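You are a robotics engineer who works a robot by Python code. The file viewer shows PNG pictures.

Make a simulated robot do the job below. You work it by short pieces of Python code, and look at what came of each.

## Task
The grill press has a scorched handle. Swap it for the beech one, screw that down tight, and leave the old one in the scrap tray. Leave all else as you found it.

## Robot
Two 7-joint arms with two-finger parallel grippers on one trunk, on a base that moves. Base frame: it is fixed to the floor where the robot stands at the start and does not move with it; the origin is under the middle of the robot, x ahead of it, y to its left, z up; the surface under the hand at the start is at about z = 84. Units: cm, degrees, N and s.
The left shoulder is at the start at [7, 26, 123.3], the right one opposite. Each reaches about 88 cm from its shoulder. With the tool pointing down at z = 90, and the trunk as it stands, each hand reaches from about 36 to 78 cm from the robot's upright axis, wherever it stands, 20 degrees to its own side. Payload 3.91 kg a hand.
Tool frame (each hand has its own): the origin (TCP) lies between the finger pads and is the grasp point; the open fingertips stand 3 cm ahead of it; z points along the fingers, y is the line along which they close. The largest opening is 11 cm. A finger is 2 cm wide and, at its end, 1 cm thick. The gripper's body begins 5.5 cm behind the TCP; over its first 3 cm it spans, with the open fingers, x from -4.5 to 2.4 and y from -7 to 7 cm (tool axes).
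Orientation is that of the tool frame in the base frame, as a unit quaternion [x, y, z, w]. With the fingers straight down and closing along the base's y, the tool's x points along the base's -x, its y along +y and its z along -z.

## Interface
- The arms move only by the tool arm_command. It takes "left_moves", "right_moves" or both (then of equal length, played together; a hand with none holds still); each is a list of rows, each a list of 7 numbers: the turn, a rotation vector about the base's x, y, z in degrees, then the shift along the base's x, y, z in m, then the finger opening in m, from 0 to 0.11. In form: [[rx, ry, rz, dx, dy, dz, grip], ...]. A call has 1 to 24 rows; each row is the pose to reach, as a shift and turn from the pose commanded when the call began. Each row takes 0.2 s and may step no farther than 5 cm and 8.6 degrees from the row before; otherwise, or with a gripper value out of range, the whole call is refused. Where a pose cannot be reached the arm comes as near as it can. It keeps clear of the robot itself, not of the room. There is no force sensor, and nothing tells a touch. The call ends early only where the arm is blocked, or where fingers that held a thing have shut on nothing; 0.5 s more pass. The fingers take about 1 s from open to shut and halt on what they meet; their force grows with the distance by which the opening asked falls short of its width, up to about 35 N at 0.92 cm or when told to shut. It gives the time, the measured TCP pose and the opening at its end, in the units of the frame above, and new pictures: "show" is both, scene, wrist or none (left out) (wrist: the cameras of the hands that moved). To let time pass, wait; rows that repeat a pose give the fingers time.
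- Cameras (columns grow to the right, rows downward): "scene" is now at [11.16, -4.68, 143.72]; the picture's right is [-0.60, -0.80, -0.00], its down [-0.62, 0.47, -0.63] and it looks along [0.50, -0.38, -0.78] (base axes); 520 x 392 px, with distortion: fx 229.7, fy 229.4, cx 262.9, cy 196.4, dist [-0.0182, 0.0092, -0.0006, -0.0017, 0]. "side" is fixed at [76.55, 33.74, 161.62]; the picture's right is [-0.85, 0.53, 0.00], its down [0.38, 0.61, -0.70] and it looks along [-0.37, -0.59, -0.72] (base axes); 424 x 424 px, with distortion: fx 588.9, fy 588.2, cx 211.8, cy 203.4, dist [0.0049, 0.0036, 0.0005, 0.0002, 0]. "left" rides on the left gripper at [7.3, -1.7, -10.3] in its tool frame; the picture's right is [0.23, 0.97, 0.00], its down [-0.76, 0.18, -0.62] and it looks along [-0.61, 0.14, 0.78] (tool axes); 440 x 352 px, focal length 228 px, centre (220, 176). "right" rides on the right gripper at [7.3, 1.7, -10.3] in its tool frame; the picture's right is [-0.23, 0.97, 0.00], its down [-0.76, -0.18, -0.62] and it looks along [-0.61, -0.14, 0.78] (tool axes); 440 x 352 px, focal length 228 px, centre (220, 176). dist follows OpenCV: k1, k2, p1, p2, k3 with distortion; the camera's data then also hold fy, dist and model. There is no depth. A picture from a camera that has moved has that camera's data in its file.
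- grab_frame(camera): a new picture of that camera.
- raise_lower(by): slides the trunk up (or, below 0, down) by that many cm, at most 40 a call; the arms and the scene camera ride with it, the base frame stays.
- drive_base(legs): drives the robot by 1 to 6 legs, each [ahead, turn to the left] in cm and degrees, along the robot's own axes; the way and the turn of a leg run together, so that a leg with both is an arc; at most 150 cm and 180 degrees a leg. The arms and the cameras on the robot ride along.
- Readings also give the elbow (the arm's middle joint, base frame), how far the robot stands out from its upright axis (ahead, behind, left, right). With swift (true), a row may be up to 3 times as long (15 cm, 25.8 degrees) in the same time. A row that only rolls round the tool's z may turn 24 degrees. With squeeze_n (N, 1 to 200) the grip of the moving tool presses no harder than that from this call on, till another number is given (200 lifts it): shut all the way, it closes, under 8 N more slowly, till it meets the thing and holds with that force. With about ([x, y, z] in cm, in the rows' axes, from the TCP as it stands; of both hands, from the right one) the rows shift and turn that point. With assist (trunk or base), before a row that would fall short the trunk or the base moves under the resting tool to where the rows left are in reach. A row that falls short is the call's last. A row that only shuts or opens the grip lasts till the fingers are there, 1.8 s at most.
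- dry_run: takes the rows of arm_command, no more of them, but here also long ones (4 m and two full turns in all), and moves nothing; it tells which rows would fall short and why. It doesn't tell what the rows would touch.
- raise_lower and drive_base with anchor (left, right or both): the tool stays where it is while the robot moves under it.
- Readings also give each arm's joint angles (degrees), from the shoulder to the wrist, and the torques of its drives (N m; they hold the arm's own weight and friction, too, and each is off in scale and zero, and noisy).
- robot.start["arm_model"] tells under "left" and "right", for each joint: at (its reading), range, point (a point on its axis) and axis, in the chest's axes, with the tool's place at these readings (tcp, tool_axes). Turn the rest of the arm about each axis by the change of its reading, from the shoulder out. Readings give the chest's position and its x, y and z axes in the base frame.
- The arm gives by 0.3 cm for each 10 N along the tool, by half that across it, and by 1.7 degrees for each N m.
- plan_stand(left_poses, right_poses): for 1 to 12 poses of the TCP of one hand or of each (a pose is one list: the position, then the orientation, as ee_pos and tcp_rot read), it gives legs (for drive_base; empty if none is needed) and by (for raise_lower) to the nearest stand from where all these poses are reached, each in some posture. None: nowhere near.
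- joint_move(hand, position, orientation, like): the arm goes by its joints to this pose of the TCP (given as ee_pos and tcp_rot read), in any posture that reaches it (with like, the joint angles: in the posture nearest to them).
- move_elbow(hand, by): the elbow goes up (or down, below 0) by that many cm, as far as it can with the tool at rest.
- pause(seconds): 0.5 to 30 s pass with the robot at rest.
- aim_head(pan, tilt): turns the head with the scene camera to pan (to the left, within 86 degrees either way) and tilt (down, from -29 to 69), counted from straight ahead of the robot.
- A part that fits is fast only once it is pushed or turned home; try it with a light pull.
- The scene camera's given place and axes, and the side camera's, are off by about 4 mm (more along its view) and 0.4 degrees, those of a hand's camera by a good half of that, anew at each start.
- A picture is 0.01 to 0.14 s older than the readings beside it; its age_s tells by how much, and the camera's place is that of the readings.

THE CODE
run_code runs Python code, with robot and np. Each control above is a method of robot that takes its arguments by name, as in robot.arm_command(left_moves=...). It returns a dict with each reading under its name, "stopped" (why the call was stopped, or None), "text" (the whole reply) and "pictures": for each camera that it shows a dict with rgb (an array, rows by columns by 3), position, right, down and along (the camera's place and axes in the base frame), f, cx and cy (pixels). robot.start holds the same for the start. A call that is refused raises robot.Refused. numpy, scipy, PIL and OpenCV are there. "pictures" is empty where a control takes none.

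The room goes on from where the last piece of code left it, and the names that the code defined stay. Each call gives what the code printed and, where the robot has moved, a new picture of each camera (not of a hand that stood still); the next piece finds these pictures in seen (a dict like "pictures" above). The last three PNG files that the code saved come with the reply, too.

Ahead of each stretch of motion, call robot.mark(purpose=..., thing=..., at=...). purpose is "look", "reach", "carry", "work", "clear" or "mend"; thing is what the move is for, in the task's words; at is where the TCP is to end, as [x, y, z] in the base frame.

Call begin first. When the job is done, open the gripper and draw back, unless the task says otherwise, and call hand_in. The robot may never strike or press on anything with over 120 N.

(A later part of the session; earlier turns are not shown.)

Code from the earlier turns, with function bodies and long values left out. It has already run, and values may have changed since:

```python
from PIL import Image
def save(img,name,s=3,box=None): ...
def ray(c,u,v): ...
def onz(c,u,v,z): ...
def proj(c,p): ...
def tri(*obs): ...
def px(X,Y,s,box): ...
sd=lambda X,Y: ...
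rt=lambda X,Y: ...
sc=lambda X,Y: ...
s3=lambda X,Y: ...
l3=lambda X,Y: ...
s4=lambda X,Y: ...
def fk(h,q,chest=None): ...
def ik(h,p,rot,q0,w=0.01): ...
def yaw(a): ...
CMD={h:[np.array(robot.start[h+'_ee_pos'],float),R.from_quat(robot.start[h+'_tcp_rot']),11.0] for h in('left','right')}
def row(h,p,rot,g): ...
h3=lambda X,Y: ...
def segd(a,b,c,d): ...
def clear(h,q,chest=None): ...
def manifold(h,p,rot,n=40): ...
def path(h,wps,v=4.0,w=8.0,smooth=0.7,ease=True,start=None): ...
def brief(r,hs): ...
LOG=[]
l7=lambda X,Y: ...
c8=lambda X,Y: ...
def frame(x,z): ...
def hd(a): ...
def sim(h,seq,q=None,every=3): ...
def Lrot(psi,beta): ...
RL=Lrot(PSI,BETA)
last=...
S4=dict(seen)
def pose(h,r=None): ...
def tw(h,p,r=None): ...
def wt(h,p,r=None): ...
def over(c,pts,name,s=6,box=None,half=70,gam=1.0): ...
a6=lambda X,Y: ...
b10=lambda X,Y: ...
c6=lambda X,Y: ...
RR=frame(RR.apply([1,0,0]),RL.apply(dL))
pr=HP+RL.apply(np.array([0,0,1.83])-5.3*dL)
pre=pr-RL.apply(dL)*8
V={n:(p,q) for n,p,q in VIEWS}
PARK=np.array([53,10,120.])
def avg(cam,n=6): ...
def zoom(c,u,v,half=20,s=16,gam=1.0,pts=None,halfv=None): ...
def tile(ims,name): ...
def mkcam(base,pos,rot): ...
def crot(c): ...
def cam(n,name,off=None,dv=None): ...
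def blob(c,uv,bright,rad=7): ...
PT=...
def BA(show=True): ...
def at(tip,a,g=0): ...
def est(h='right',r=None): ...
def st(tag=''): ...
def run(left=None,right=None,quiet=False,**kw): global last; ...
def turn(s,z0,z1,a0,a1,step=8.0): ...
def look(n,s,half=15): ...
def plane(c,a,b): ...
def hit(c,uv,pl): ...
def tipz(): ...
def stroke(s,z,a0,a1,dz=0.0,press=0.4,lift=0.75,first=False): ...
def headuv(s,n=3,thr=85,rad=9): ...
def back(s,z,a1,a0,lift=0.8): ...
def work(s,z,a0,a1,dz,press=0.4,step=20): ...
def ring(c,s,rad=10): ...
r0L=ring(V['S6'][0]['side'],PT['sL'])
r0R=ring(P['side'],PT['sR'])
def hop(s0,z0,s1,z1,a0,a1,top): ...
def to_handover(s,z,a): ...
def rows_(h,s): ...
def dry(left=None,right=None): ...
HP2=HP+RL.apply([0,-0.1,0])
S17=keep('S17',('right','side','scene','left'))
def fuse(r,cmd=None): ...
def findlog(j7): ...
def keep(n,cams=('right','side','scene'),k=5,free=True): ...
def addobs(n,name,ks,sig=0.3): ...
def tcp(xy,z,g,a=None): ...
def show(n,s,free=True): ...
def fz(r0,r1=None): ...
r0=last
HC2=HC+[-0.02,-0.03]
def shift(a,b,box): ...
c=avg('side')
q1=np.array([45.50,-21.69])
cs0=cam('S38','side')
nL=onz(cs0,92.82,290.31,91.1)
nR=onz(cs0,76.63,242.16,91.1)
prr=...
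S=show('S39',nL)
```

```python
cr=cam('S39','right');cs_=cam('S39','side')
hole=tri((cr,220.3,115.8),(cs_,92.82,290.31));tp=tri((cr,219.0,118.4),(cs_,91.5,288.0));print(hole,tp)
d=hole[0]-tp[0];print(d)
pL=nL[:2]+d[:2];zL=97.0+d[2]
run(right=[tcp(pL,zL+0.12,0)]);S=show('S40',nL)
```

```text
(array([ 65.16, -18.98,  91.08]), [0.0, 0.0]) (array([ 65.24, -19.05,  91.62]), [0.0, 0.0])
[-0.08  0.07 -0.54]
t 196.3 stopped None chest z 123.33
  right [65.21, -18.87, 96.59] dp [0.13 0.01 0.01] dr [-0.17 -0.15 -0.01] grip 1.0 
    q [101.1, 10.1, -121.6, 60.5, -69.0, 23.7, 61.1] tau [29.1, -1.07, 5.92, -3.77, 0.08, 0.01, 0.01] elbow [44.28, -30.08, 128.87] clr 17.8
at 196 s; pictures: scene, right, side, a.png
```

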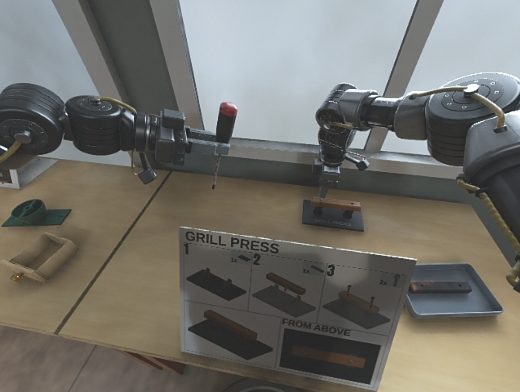

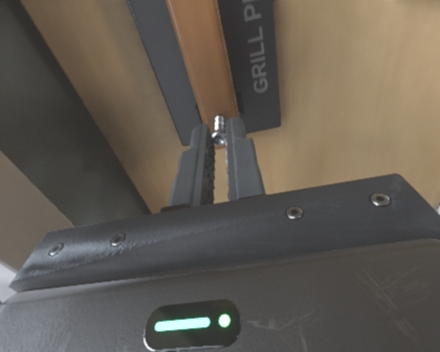

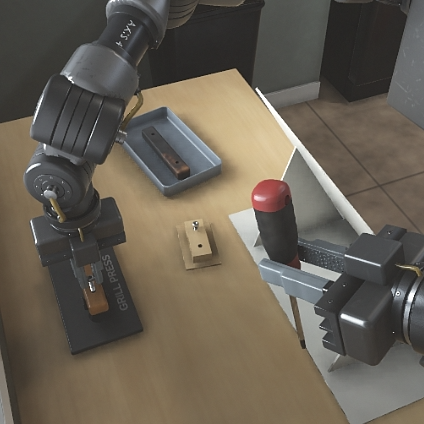

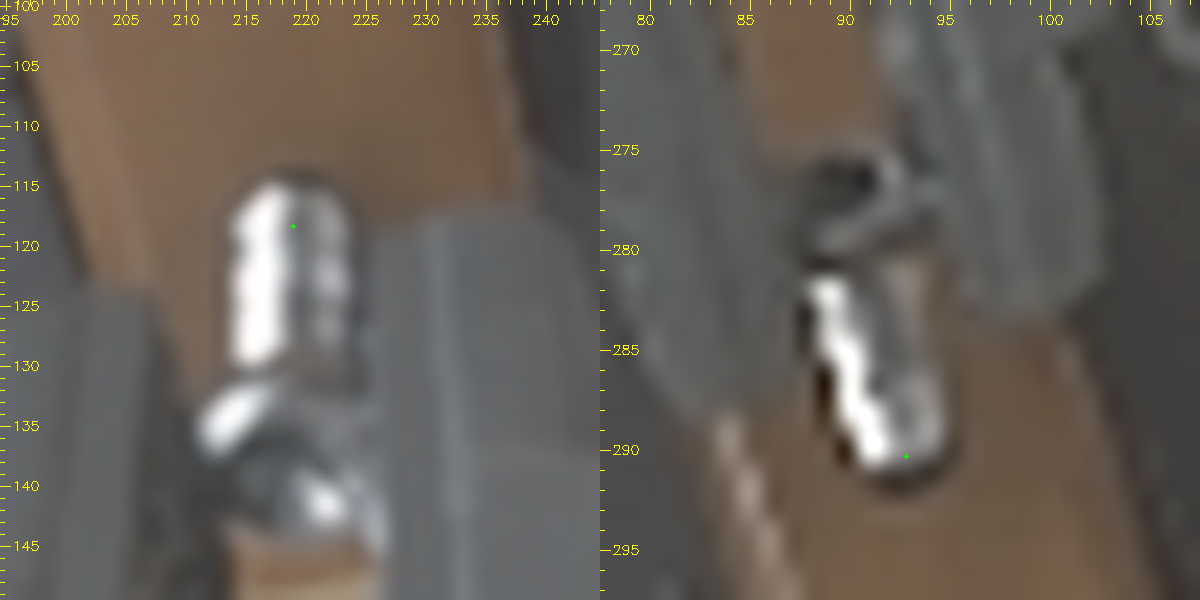

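```python
r0=dict(last);r0['right_joint torques']=(np.array(LOG[-1]['right_joint torques'])+LOG[-2]['right_joint torques'])/2
run(right=[tcp(pL,zL-0.15,0),tcp(pL,zL-0.45,0)]);F=fz(r0);print('F',F)
if F<4:
    run(right=[tcp(pL,zL-1.0,0),tcp(pL,zL-1.6,0),tcp(pL,zL-1.95,0),tcp(pL,zL-2.2,0)]);print('F',fz(r0))
S=show('S41',nL)
tile([zoom(x['side'],92,283,half=15,s=16,gam=.7) for x in(V['S19'][0],S)],'b.png')
```

```text
t 197.1 stopped None chest z 123.31
  right [65.11, -18.77, 96.05] dp [0.03 0.11 0.04] dr [-0.1  -0.24 -0.01] grip 1.0 
    q [100.6, 10.2, -121.5, 60.5, -68.7, 23.1, 61.3] tau [29.85, -0.66, 6.09, -3.8, 0.09, -0.02, -0.05] elbow [44.43, -30.37, 128.46] clr 17.6
F -0.11985544895899455
t 198.1 stopped None chest z 123.32
  right [65.24, -18.82, 94.39] dp [0.16 0.06 0.13] dr [-0.1  -0.24 -0.01] grip 1.0 
    q [98.8, 9.9, -121.7, 59.6, -67.6, 22.2, 61.2] tau [29.59, -0.22, 6.11, -3.07, -0.37, 0.13, 0.01] elbow [44.36, -29.62, 127.49] clr 16.9
F 0.6992311925356257
at 198 s; pictures: scene, right, side, a.png, b.png
```

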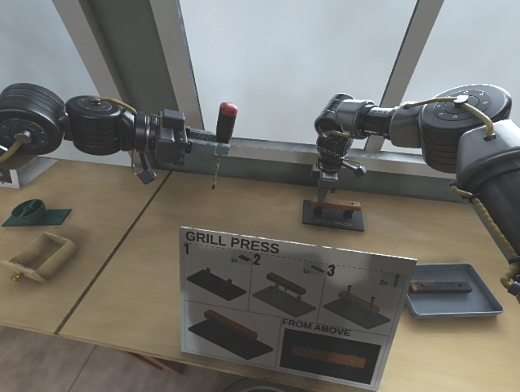

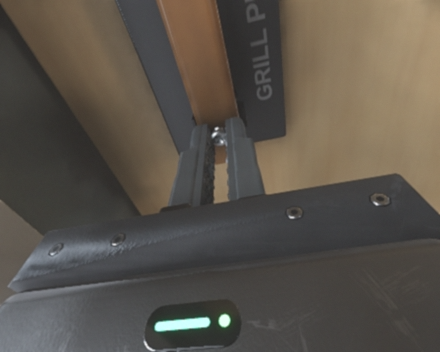

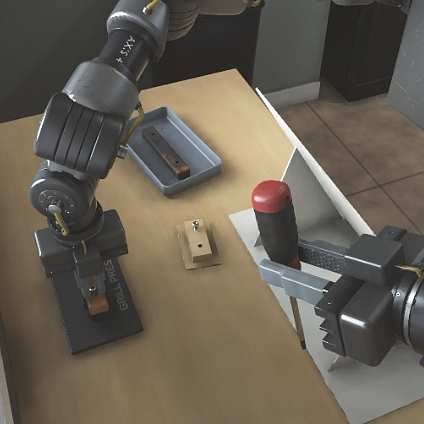

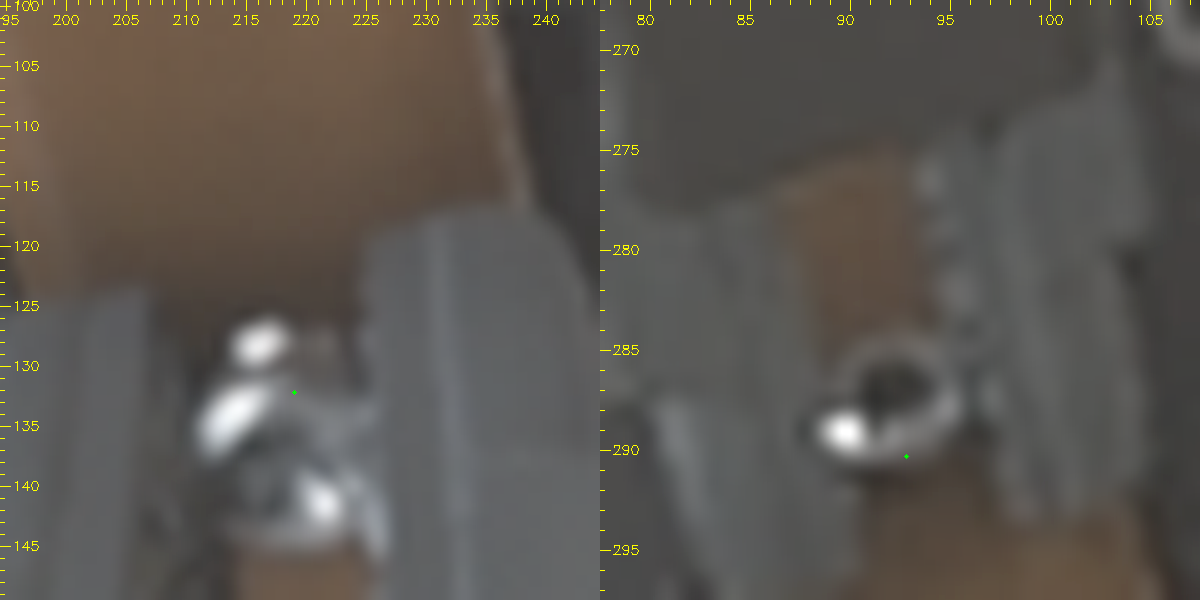

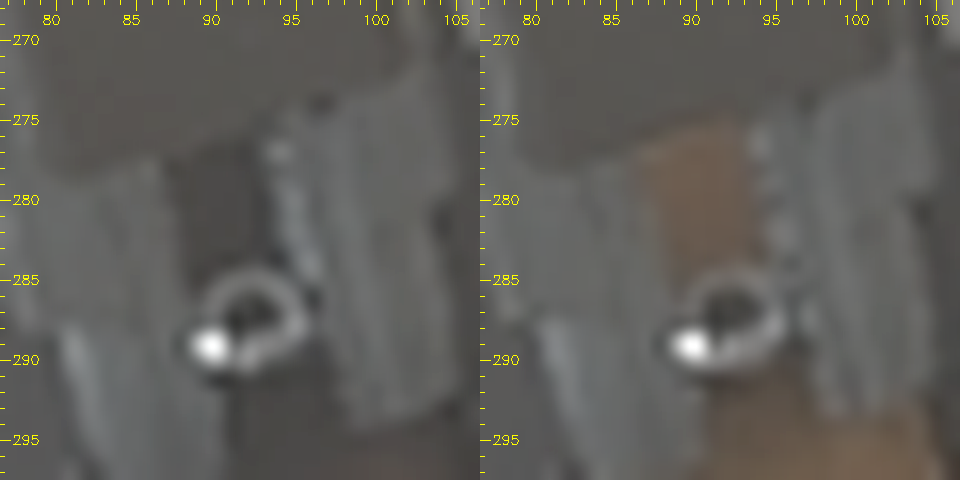

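```python
robot.mark(purpose="clear",thing="left screw",at=[*pL,97.5])
run(right=[tcp(pL,zL-2.2,2.2)],quiet=True)
q2=np.array([44.16,-25.47])
robot.mark(purpose="reach",thing="right screw",at=[*q2,89.7])
run(right=path('right',[tcp(pL,98,2.2),tcp([55,-22.2],97.5,2.2),tcp(q2,94,2.2),tcp(q2,89.7,2.2)],v=3))
S=keep('S42');print(ring(S['side'],PT['uL'],7),blob(S['side'],(77,242.5),False,4))
tile([zoom(S['right'],220,130,half=30,s=8,gam=.7),zoom(S['side'],195,222,half=15,s=16,gam=.8),zoom(S['side'],92,285,half=15,s=16,gam=.8)],'a.png')
```

```text
t 201.5 stopped None chest z 123.24
  right [44.23, -25.47, 89.63] dp [ 0.07  0.   -0.07] dr [-0.1  -0.24 -0.01] grip 2.17 
    q [96.9, 36.3, -117.2, 118.8, -67.1, -6.1, 89.4] tau [22.45, -1.58, 7.57, -0.8, 0.05, -0.09, -0.05] elbow [38.81, -45.92, 125.82] clr 11.8
[ 92.05 287.45] (array([ 76.74, 242.13]), np.float64(3.417307997440064))
at 202 s; pictures: scene, right, side, a.png
```

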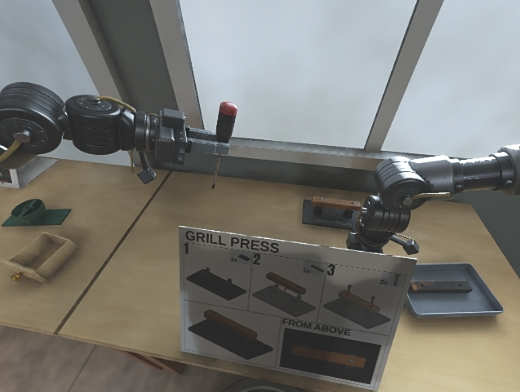

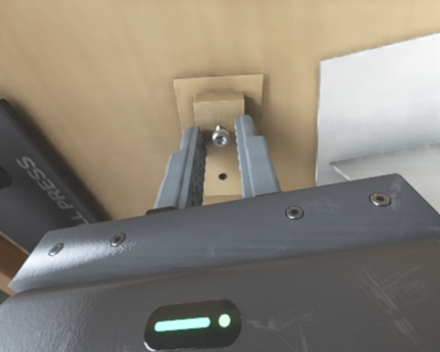

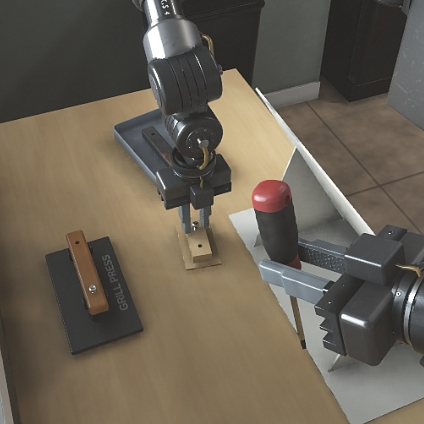

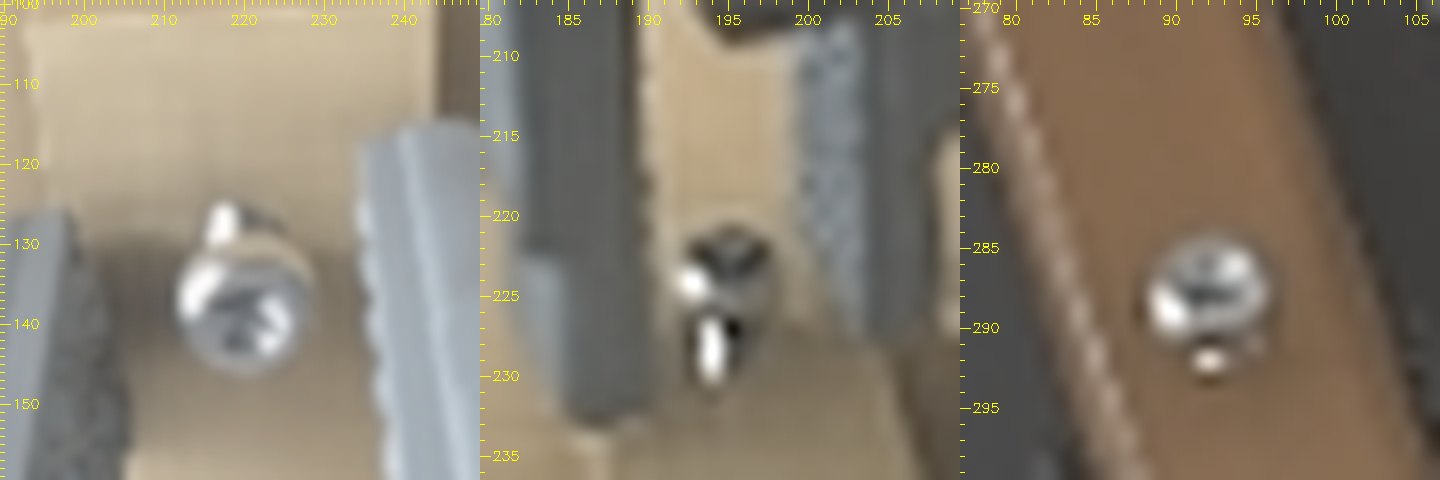

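```python
run(right=[tcp(q2,89.7,0)],squeeze_n=15)
assert 0.8<last['right_grip_width']<1.2
nR=onz(cs0,76.74,242.13,91.1);aR=nR[:2]+[-0.06,0.06]
robot.mark(purpose="carry",thing="right screw",at=[*aR,94.25])
prr=[tcp(q2,90.2,0),tcp(q2,91,0),tcp(q2,92.2,0)]+path('right',[tcp(q2+[1,0],95,0),tcp([57,-27.7],99.5,0),tcp(aR,99.5,0),tcp(aR,96.9,0)],v=3,start=tcp(q2,92.2,0))
run(right=prr);S=show('S43',nR)
```

```text
t 202.7 stopped None chest z 123.24
  right [43.97, -25.41, 89.77] dp [-0.19  0.06  0.07] dr [-0.1  -0.24 -0.01] grip 0.99 
    q [97.0, 36.3, -117.1, 118.9, -67.2, -6.0, 89.5] tau [21.48, -2.02, 7.75, -0.87, -0.01, -0.02, 0.03] elbow [38.82, -46.29, 125.7] clr 11.8
t 205.8 stopped None chest z 123.22
  right [63.59, -28.65, 96.85] dp [ 0.09  0.11 -0.05] dr [-0.17 -0.15 -0.01] grip 0.98 
    q [102.9, 23.0, -121.3, 68.4, -69.7, 20.3, 55.2] tau [29.42, -1.26, 7.14, -3.12, 0.08, -0.08, 0.04] elbow [41.99, -38.32, 129.4] clr 20.0
at 206 s; pictures: scene, right, side, a.png
```

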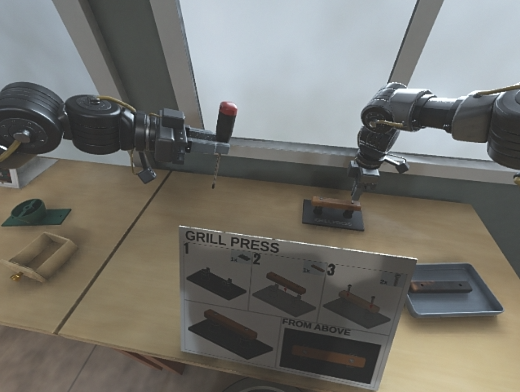

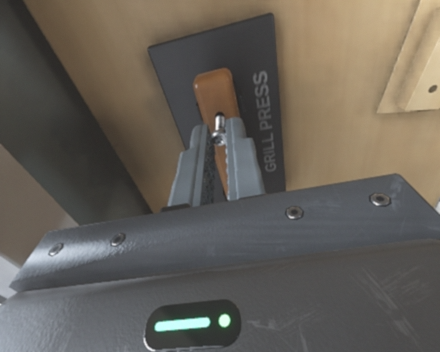

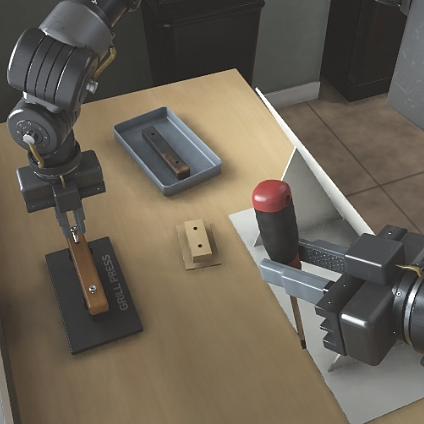

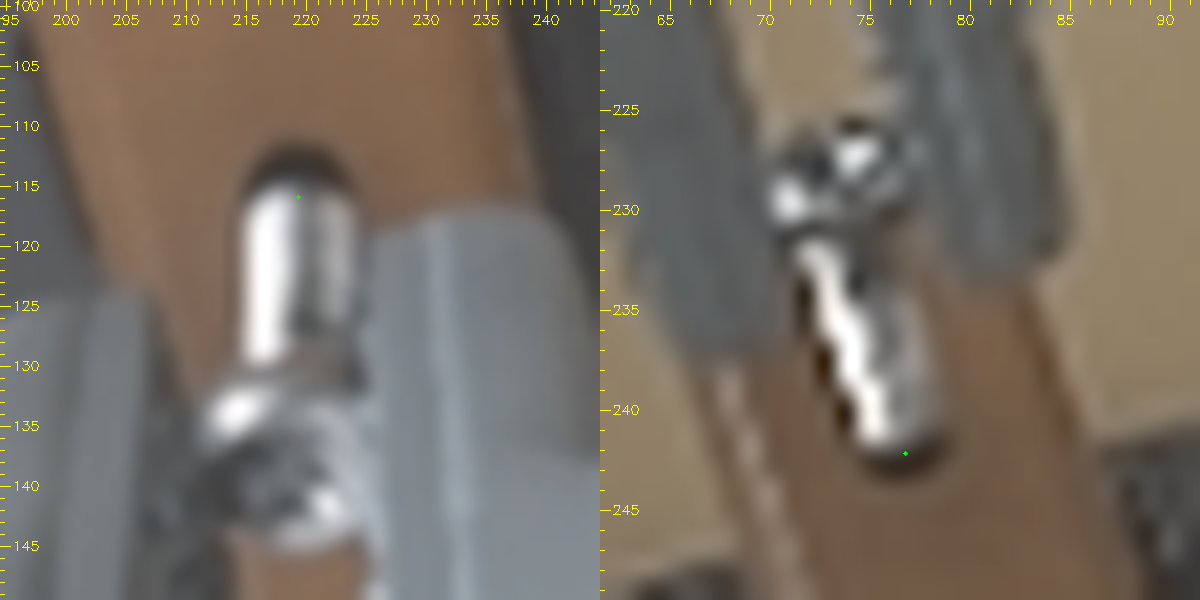

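```python
cr=cam('S43','right');cs_=cam('S43','side')
hole=tri((cr,219.3,115.3),(cs_,76.74,242.13));tp=tri((cr,219.5,118.4),(cs_,76.3,240.5));d=hole[0]-tp[0];print(hole,tp,d)
pR=aR+d[:2];zR=96.9+d[2];r0=last
run(right=[tcp(pR,zR+0.2,0),tcp(pR,zR,0),tcp(pR,zR-0.2,0),tcp(pR,zR-0.4,0)]);F=fz(r0);print('F',F)
if F<4:
    run(right=[tcp(pR,zR-1.0,0),tcp(pR,zR-1.6,0),tcp(pR,zR-1.95,0),tcp(pR,zR-2.17,0)]);print('F',fz(r0))
S=show('S44',nR)
```

```text
(array([ 63.55, -28.85,  91.06]), [0.0, 0.0]) (array([ 63.56, -28.81,  91.51]), [0.01, 0.01]) [-0.01 -0.05 -0.45]
t 206.8 stopped None chest z 123.21
  right [63.51, -28.91, 95.97] dp [ 0.01 -0.1  -0.08] dr [-0.17 -0.15 -0.01] grip 0.98 
    q [102.0, 23.1, -121.3, 68.3, -69.1, 19.7, 55.2] tau [29.09, -1.87, 7.22, -3.24, 0.1, -0.15, 0.01] elbow [42.47, -38.67, 128.81] clr 19.7
F 0.2195396778088475
t 207.8 stopped None chest z 123.22
  right [63.55, -28.62, 94.42] dp [0.05 0.19 0.14] dr [-0.17 -0.15 -0.01] grip 1.0 
    q [100.2, 23.1, -121.3, 67.7, -67.9, 18.6, 55.1] tau [27.42, -0.65, 6.23, -3.26, -0.07, -0.61, 0.03] elbow [42.77, -38.38, 128.08] clr 19.2
F 3.5117307571856453
at 208 s; pictures: scene, right, side, a.png
```

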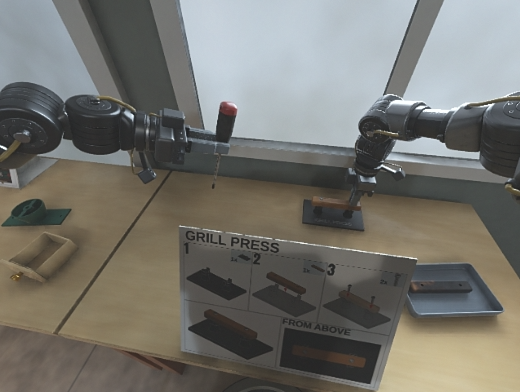

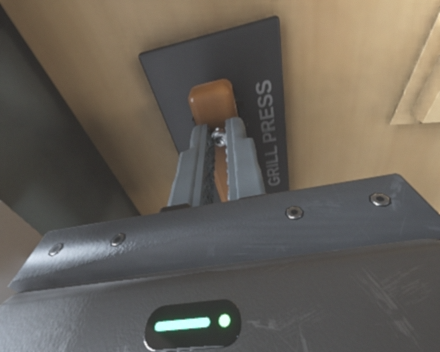

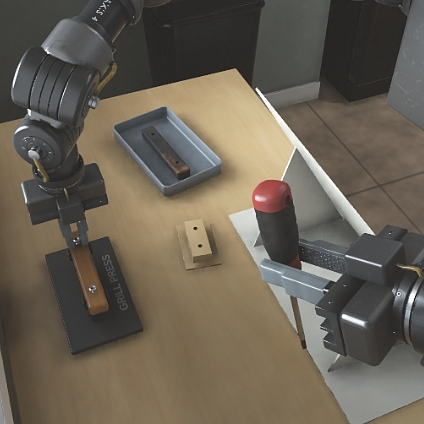

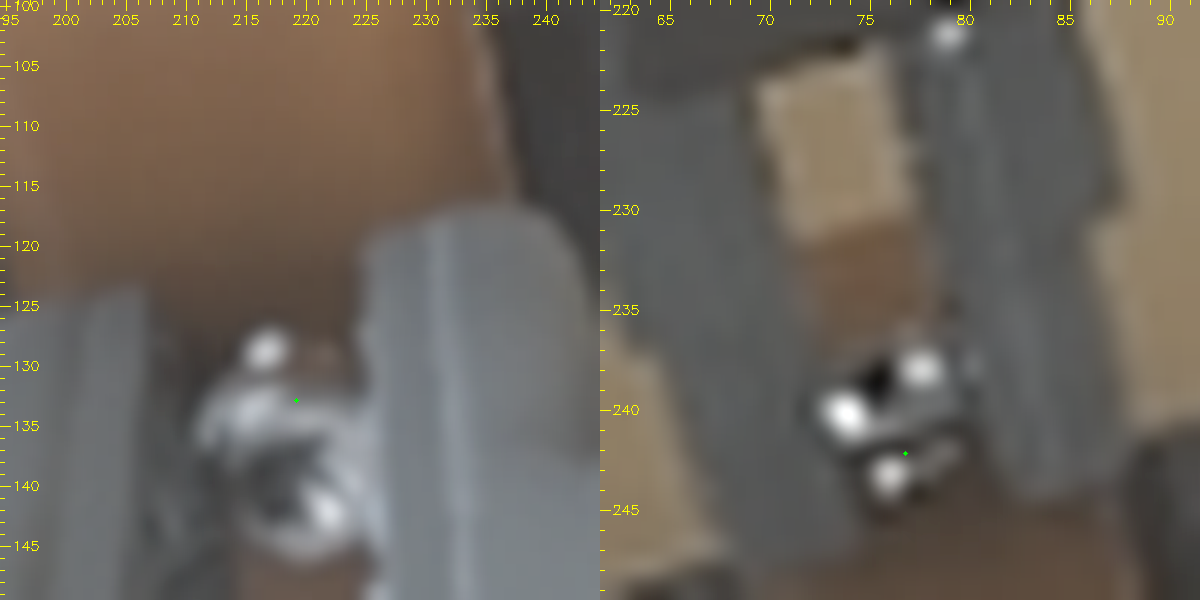

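```python
robot.mark(purpose="clear",thing="right screw",at=[*pR,98.0])
run(right=[tcp(pR,zR-2.1,2.4)],quiet=True)
prr=path('right',[tcp(pR,101,2.6),([62.3,-25,117],yaw(45),4),([60.5,-17.5,127],RR,5.2),(pre,RR,5.2)],v=3.8)
pl=path('left',[(HP2,RL,0)],v=3.5)
pl=[tuple(CMD['left'])]*(len(prr)-len(pl)-3)+pl
butt_=HP2+RL.apply([-7.0,0,1.45])
print('min finger-butt centre distance',min(np.linalg.norm(p+ro.apply([[x,y,3] for x in(-1,0,1) for y in(g/2,g/2+1,-g/2)])-butt_,axis=1).min() for p,ro,g in prr))
if dry(left=pl,right=prr):
    robot.mark(purpose="reach",thing="screwdriver",at=pr.tolist())
    run(left=pl,right=prr)
    S=keep('S45',('right','side','scene','left'));print(ring(S['side'],PT['uL'],7),ring(S['side'],PT['uR'],7))
    tile([zoom(x['right'],220,110,half=70,halfv=70,s=4,gam=.8) for x in(S4,S17,S)],'a.png')
    tile([zoom(x['side'],150,200,half=45,halfv=95,s=5,gam=.8) for x in(S4,S17,S)],'b.png')
```

```text
min finger-butt centre distance 3.8112117426702357
13 rows: every row is in reach
t 211.5 stopped None chest z 123.24
  left [57.91, -7.02, 114.88] dp [ 0.01  0.01 -0.12] dr [0.11 0.01 0.29] grip 2.63 
    q [77.0, 21.9, -66.2, 100.6, -39.9, -7.8, 83.8] tau [21.29, 0.98, 9.81, 1.16, 2.07, 0.0, 0.1] elbow [42.46, 37.59, 116.61] clr 16.9
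  right [59.7, -12.29, 127.14] dp [0.03 0.07 0.05] dr [-0.29  0.13  0.17] grip 5.22 
    q [132.8, 4.3, -131.0, 58.0, -72.2, 69.1, 125.1] tau [25.07, 1.86, 4.44, -5.6, 0.33, 0.25, -0.06] elbow [36.35, -26.6, 147.71] clr 26.4
[ 91.95 287.45] [ 75.95 238.95]
at 211 s; pictures: scene, right, left, side, a.png, b.png
```

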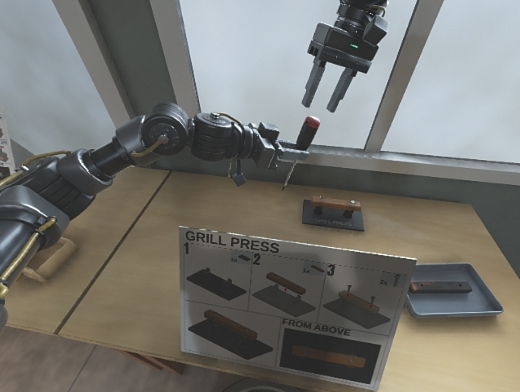

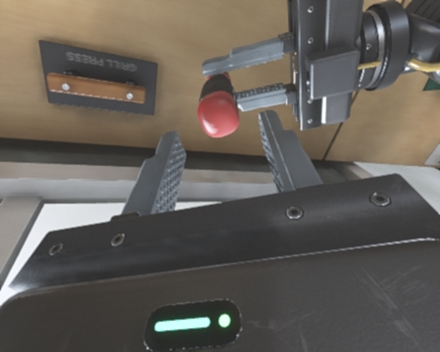

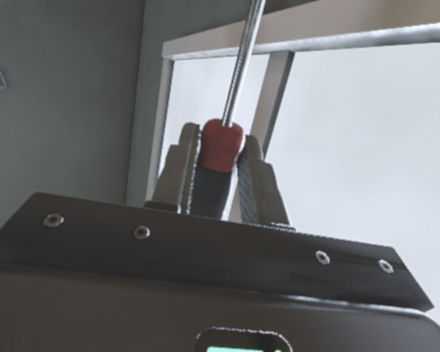

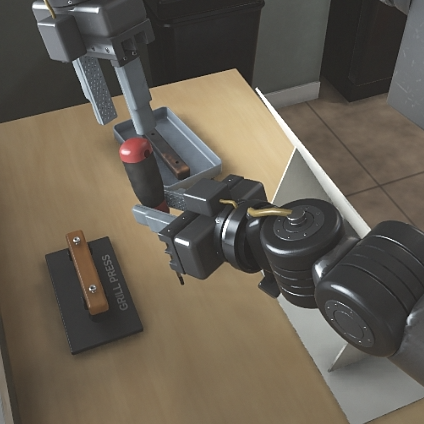

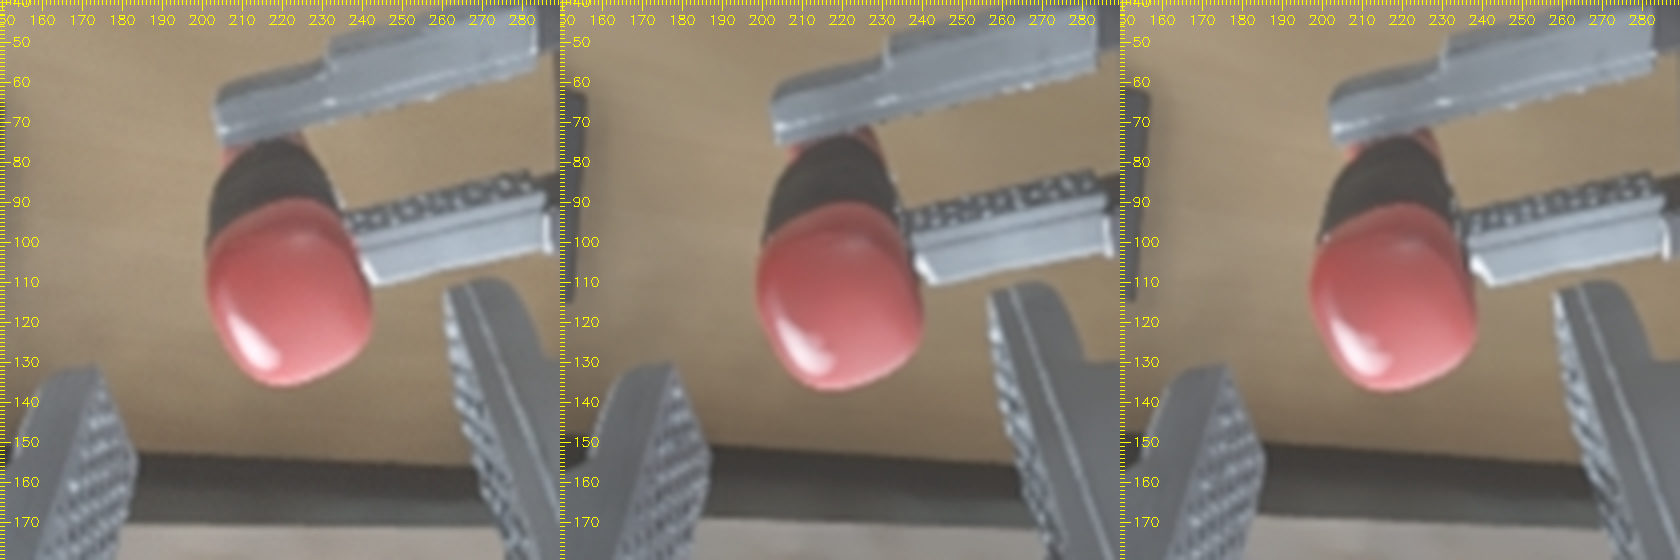

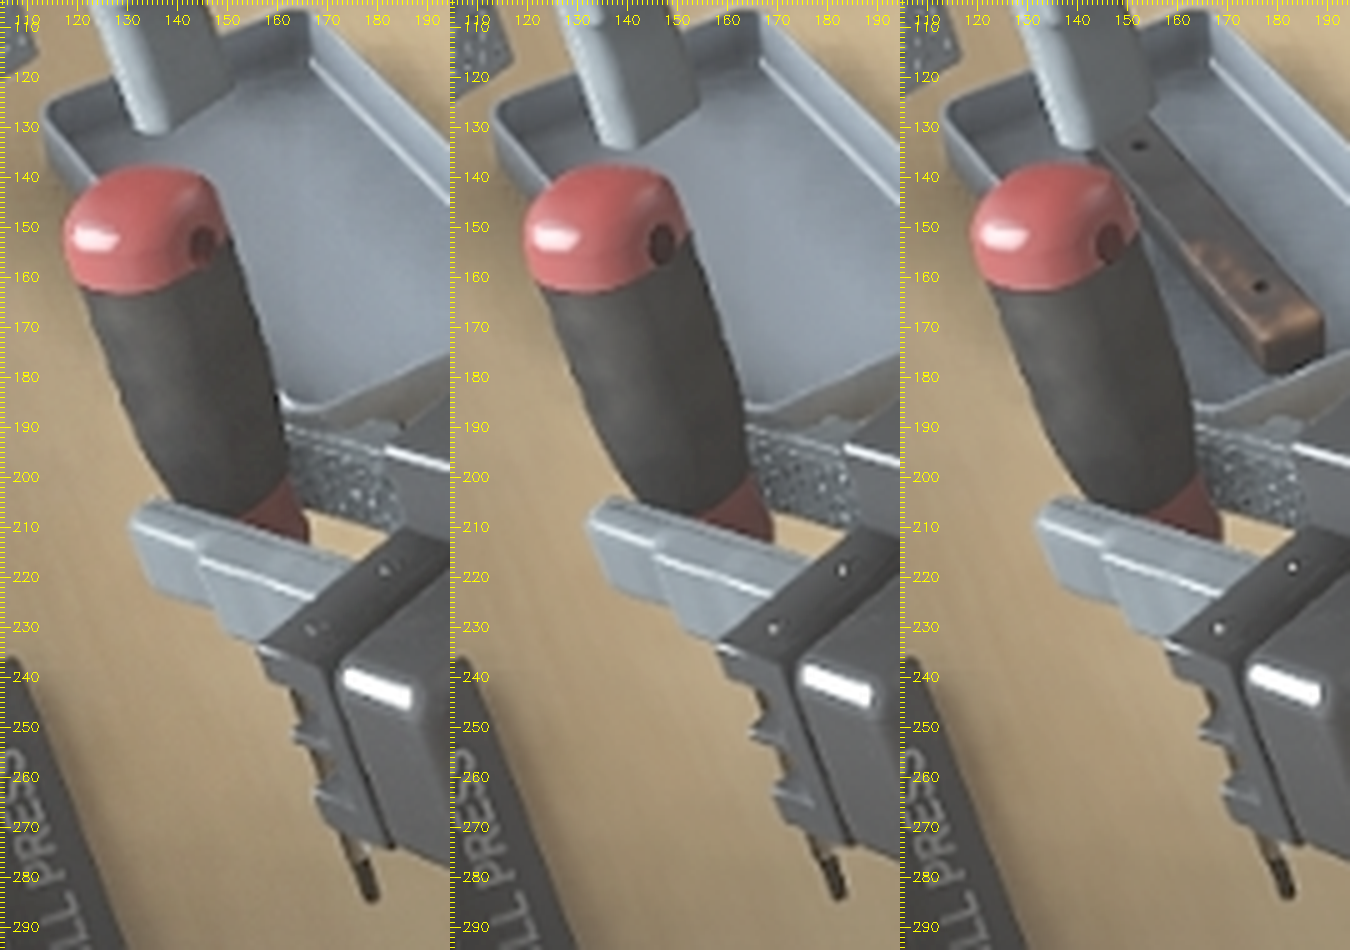

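```python
run(right=path('right',[(pr,RR,4.6)],v=2.4)+[(pr,RR,0)],squeeze_n=200)
assert 2.6<last['right_grip_width']<3.2
robot.mark(purpose="clear",thing="screwdriver",at=PARK.tolist())
run(left=[(HP2,RL,5.5)]+path('left',[(HP2+RL.apply([0,0,-7]),RL,5.5),(PARK,RL,5.5)],start=(HP2,RL,5.5)),quiet=True)
sL=np.array([65.14,-18.89,91.25]);sR=np.array([63.48,-28.77,91.25])
prr=path('right',[([61.3,-13.5,117],yaw(100),0),([63.5,-17,114],yaw(200),0),at([sL[0],sL[1],92.45],300)],w=22)
if dry(right=prr):
    robot.mark(purpose="reach",thing="left screw",at=at([sL[0],sL[1],91.7],300)[0].tolist())
    run(right=prr,swift=True);st('free');look('S46',sL+[0,0,.5])
    tile([zoom(x['right'],220,140,half=45,halfv=75,s=5,gam=.7) for x in(V['S6'][0],V['S46'][0])],'b.png')
```

```text
t 213.7 stopped None chest z 123.22
  right [59.05, -10.1, 119.43] dp [ 0.08  0.02 -0.01] dr [-0.06  0.09 -0.07] grip 2.93 
    q [124.3, 11.2, -116.5, 70.7, -68.9, 50.5, 137.2] tau [26.12, 0.07, 7.59, -4.34, 0.35, 0.65, 0.08] elbow [39.01, -30.88, 143.48] clr 24.8
15 rows: every row is in reach
t 219.5 stopped None chest z 123.31
  right [65.22, -18.83, 109.96] dp [ 0.08  0.06 -0.06] dr [-0.   -0.    0.16] grip 2.92 
    q [119.8, 5.5, -138.4, 64.3, -61.0, 45.6, -152.4] tau [28.59, 0.22, 4.35, -5.97, 0.1, 0.08, -0.03] elbow [40.99, -27.57, 140.05] clr 23.6
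free cmd tip [ 65.14 -18.89  92.45] fk tip [ 65.08 -18.91  92.41] rd z 92.39 lag 0.2 j7 -152.4 tau [28.59, 0.22, 4.35, -5.97, 0.1, 0.08, -0.03] g 2.92
at 219 s; pictures: scene, right, left, side, a.png, b.png
```

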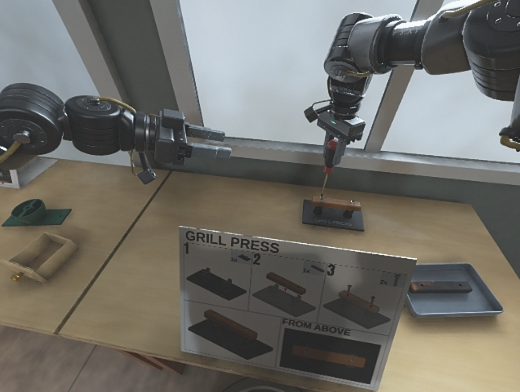

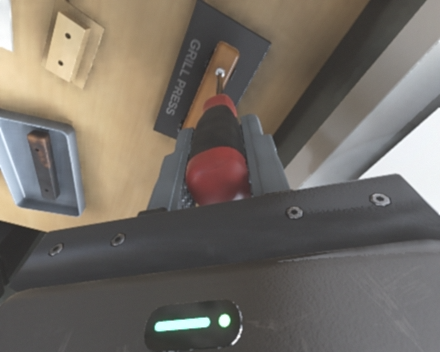

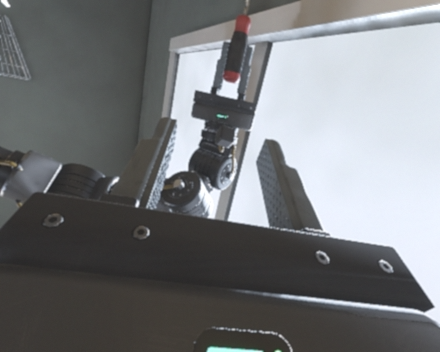

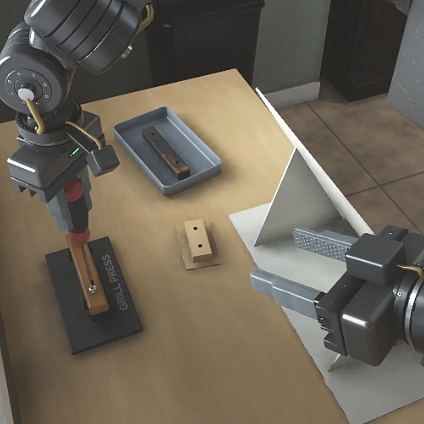

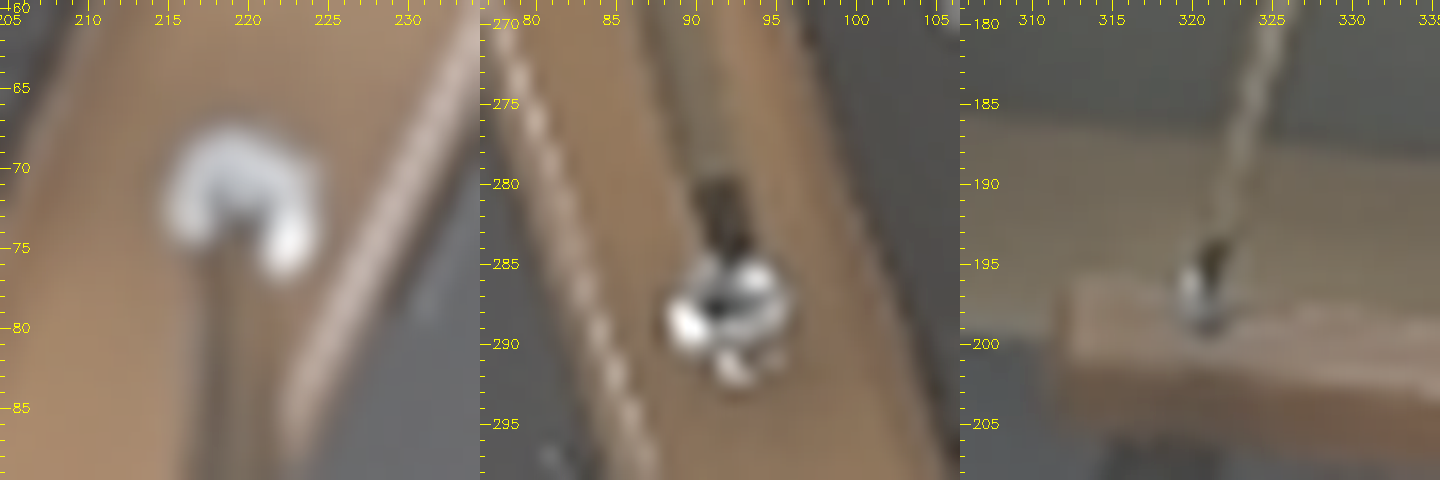

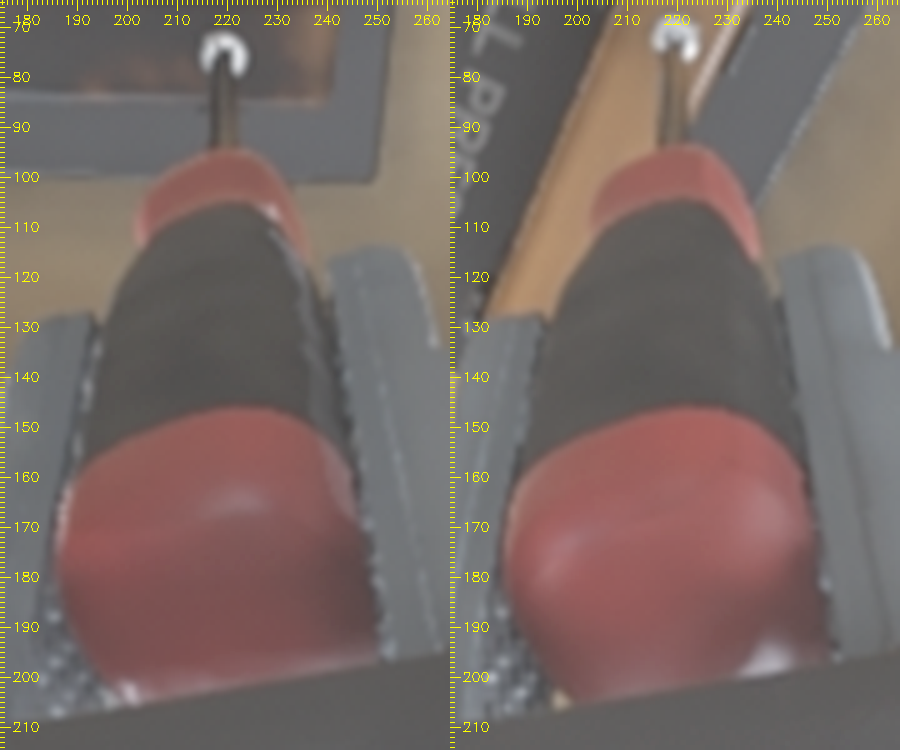

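```python
TIP=np.array([0.1,0,17.57]);sL=np.array([65.14,-18.86,91.25])
robot.mark(purpose="work",thing="left screw",at=at([sL[0],sL[1],91.45],0)[0].tolist())
z=91.6;ims=[]
work(sL,z,300,0,-0.075,press=0.42);z-=0.075;ims.append(zoom(avg('side'),92,285,half=10,halfv=14,gam=.7))
back(sL,z,0,300);c=avg('side',4);uv=ring(c,PT['sL'],8);print('lifted: head',uv,'rise %.2f'%((r0L[1]-uv[1])/4.1));ims.append(zoom(c,92,285,half=10,halfv=14,gam=.7))
work(sL,z,300,0,-0.075,press=0.42);z-=0.075;ims.append(zoom(avg('side'),92,285,half=10,halfv=14,gam=.7))
tile(ims,'b.png');look('S47',sL)
```

```text
turn cmd tip [ 65.14 -18.86  91.1 ] fk tip [ 65.31 -18.92  91.65] rd z 91.59 lag 0.0 j7 137.8 tau [23.32, -0.88, 5.01, -3.82, 0.09, 0.21, -0.01] g 2.92
lifted: head [ 92.15 288.05] rise 0.37
turn cmd tip [ 65.14 -18.86  91.03] fk tip [ 65.29 -18.88  91.53] rd z 91.54 lag 0.0 j7 138.5 tau [22.96, -0.58, 4.67, -2.98, -0.02, 0.03, 0.05] g 2.92
at 231 s; pictures: scene, right, side, b.png, a.png
```

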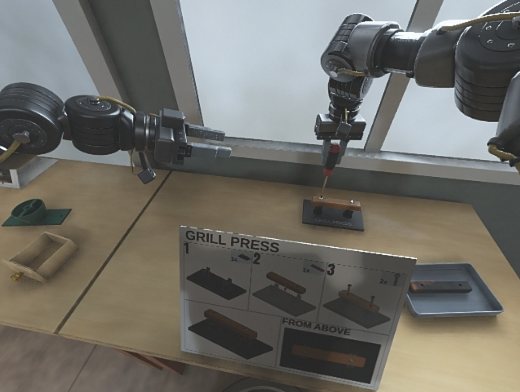

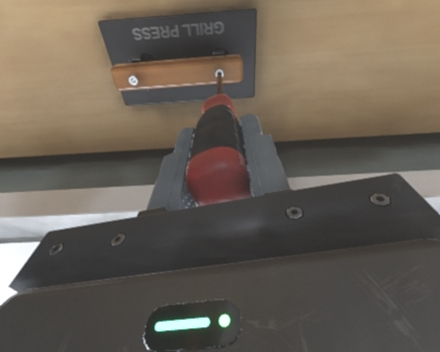

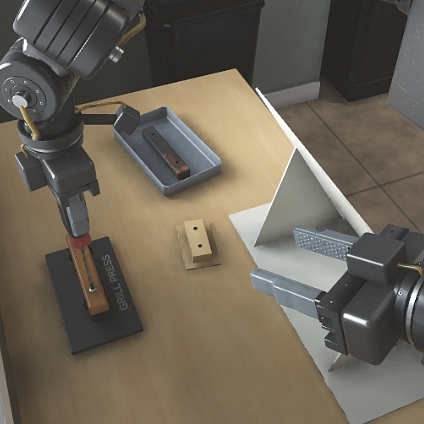

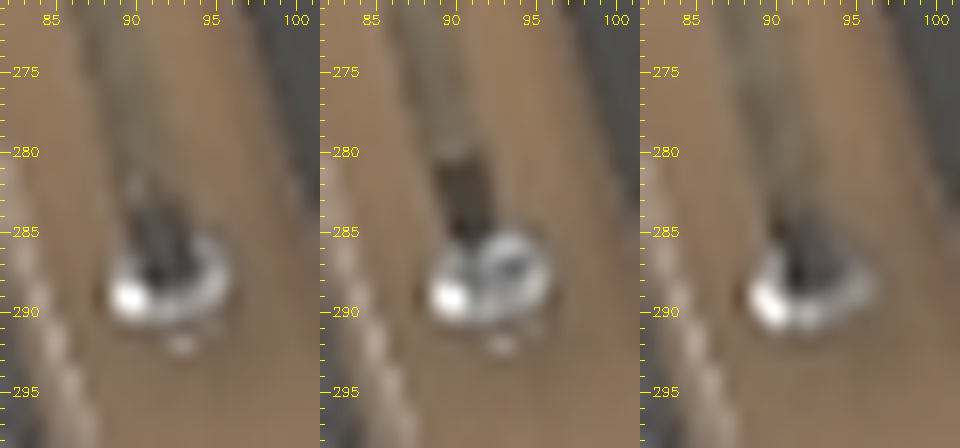

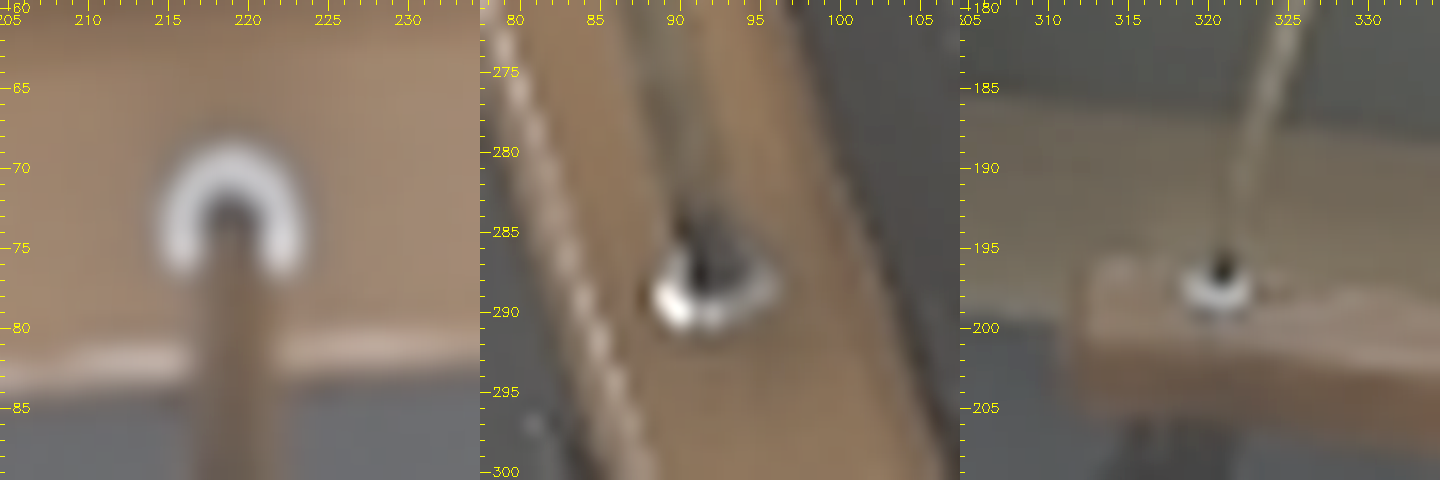

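```python
zLeft=z
sR=np.array([63.49,-28.75,91.25])
robot.mark(purpose="reach",thing="right screw",at=at([sR[0],sR[1],91.6],300)[0].tolist())
run(right=hop(sL,91.5,sR,92.3,0,300,93.0),swift=True,quiet=True);st('free')
look('S48',sR+[0,0,.5]);uv=ring(V['S48'][0]['side'],PT['sL'],8);print(uv,'L rise %.2f'%((r0L[1]-uv[1])/4.1))
```

```text
free cmd tip [ 63.49 -28.75  92.3 ] fk tip [ 63.54 -28.77  92.35] rd z 92.21 lag 0.3 j7 -160.8 tau [28.97, -2.64, 5.8, -5.14, 0.12, -0.1, 0.02] g 2.92
[ 92.05 287.95] L rise 0.39
at 234 s; pictures: scene, right, side, a.png
```

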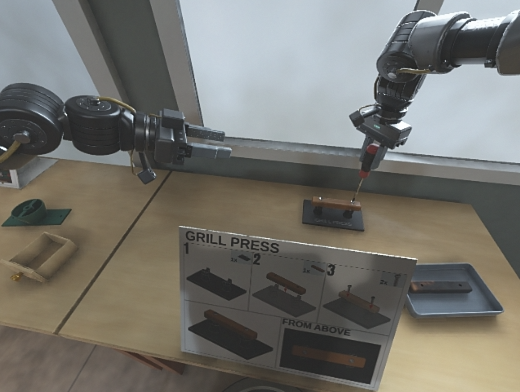

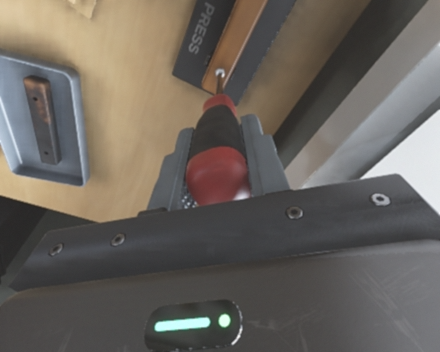

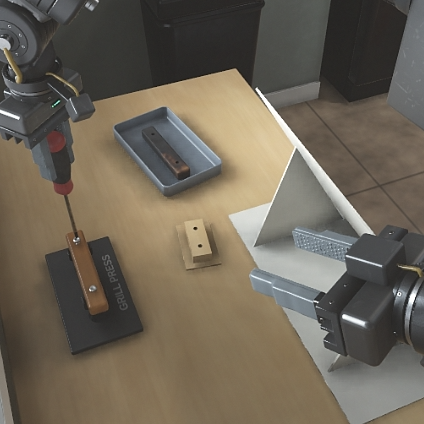

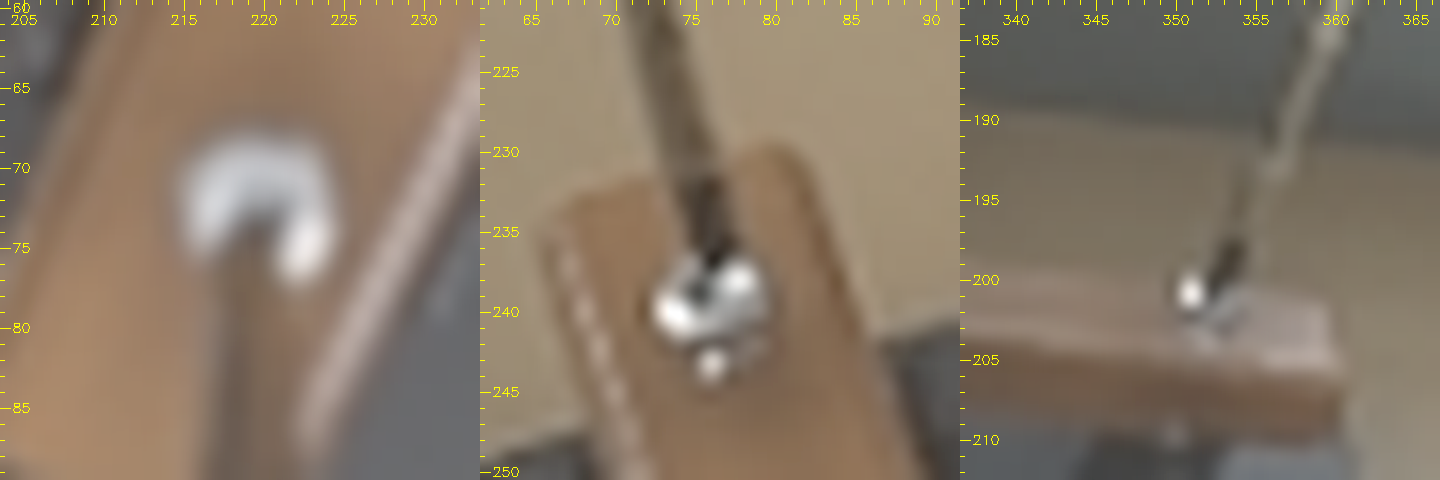

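```python
sR=np.array([63.52,-28.74,91.25])
robot.mark(purpose="work",thing="right screw",at=at([sR[0],sR[1],91.15],0)[0].tolist())
z=91.62;ims=[];ims2=[]
for i in range(3):
    work(sR,z,300,0,-0.075,press=0.42);z-=0.075;ims2.append(zoom(avg('right'),219,74,half=10,gam=.7))
    back(sR,z,0,300);c=avg('side',4);uv=ring(c,PT['sR'],6);print('lifted: head',uv,'rise %.2f'%((r0R[1]-uv[1])/4.17));ims.append(zoom(c,76,238,half=10,halfv=12,gam=.7))
Image.fromarray(np.vstack([np.hstack(ims),np.hstack(ims2)])).save('a.png')
```

```text
turn cmd tip [ 63.52 -28.74  91.12] fk tip [ 63.61 -28.68  91.41] rd z 91.59 lag 0.1 j7 132.9 tau [22.43, -3.17, 4.99, -3.12, -0.15, 0.19, -0.04] g 2.92
lifted: head [ 76.05 239.45] rise 0.41
turn cmd tip [ 63.52 -28.74  91.05] fk tip [ 63.64 -28.81  91.42] rd z 91.54 lag 0.2 j7 134.0 tau [23.35, -1.97, 4.74, -3.23, 0.07, 0.07, 0.0] g 2.92
lifted: head [ 76.05 239.65] rise 0.36
turn cmd tip [ 63.52 -28.74  90.97] fk tip [ 63.59 -28.81  91.35] rd z 91.37 lag -0.1 j7 132.7 tau [23.24, -2.62, 4.97, -3.3, 0.07, -0.29, -0.02] g 2.92
lifted: head [ 76.55 240.05] rise 0.26
at 255 s; pictures: scene, side, a.png
```

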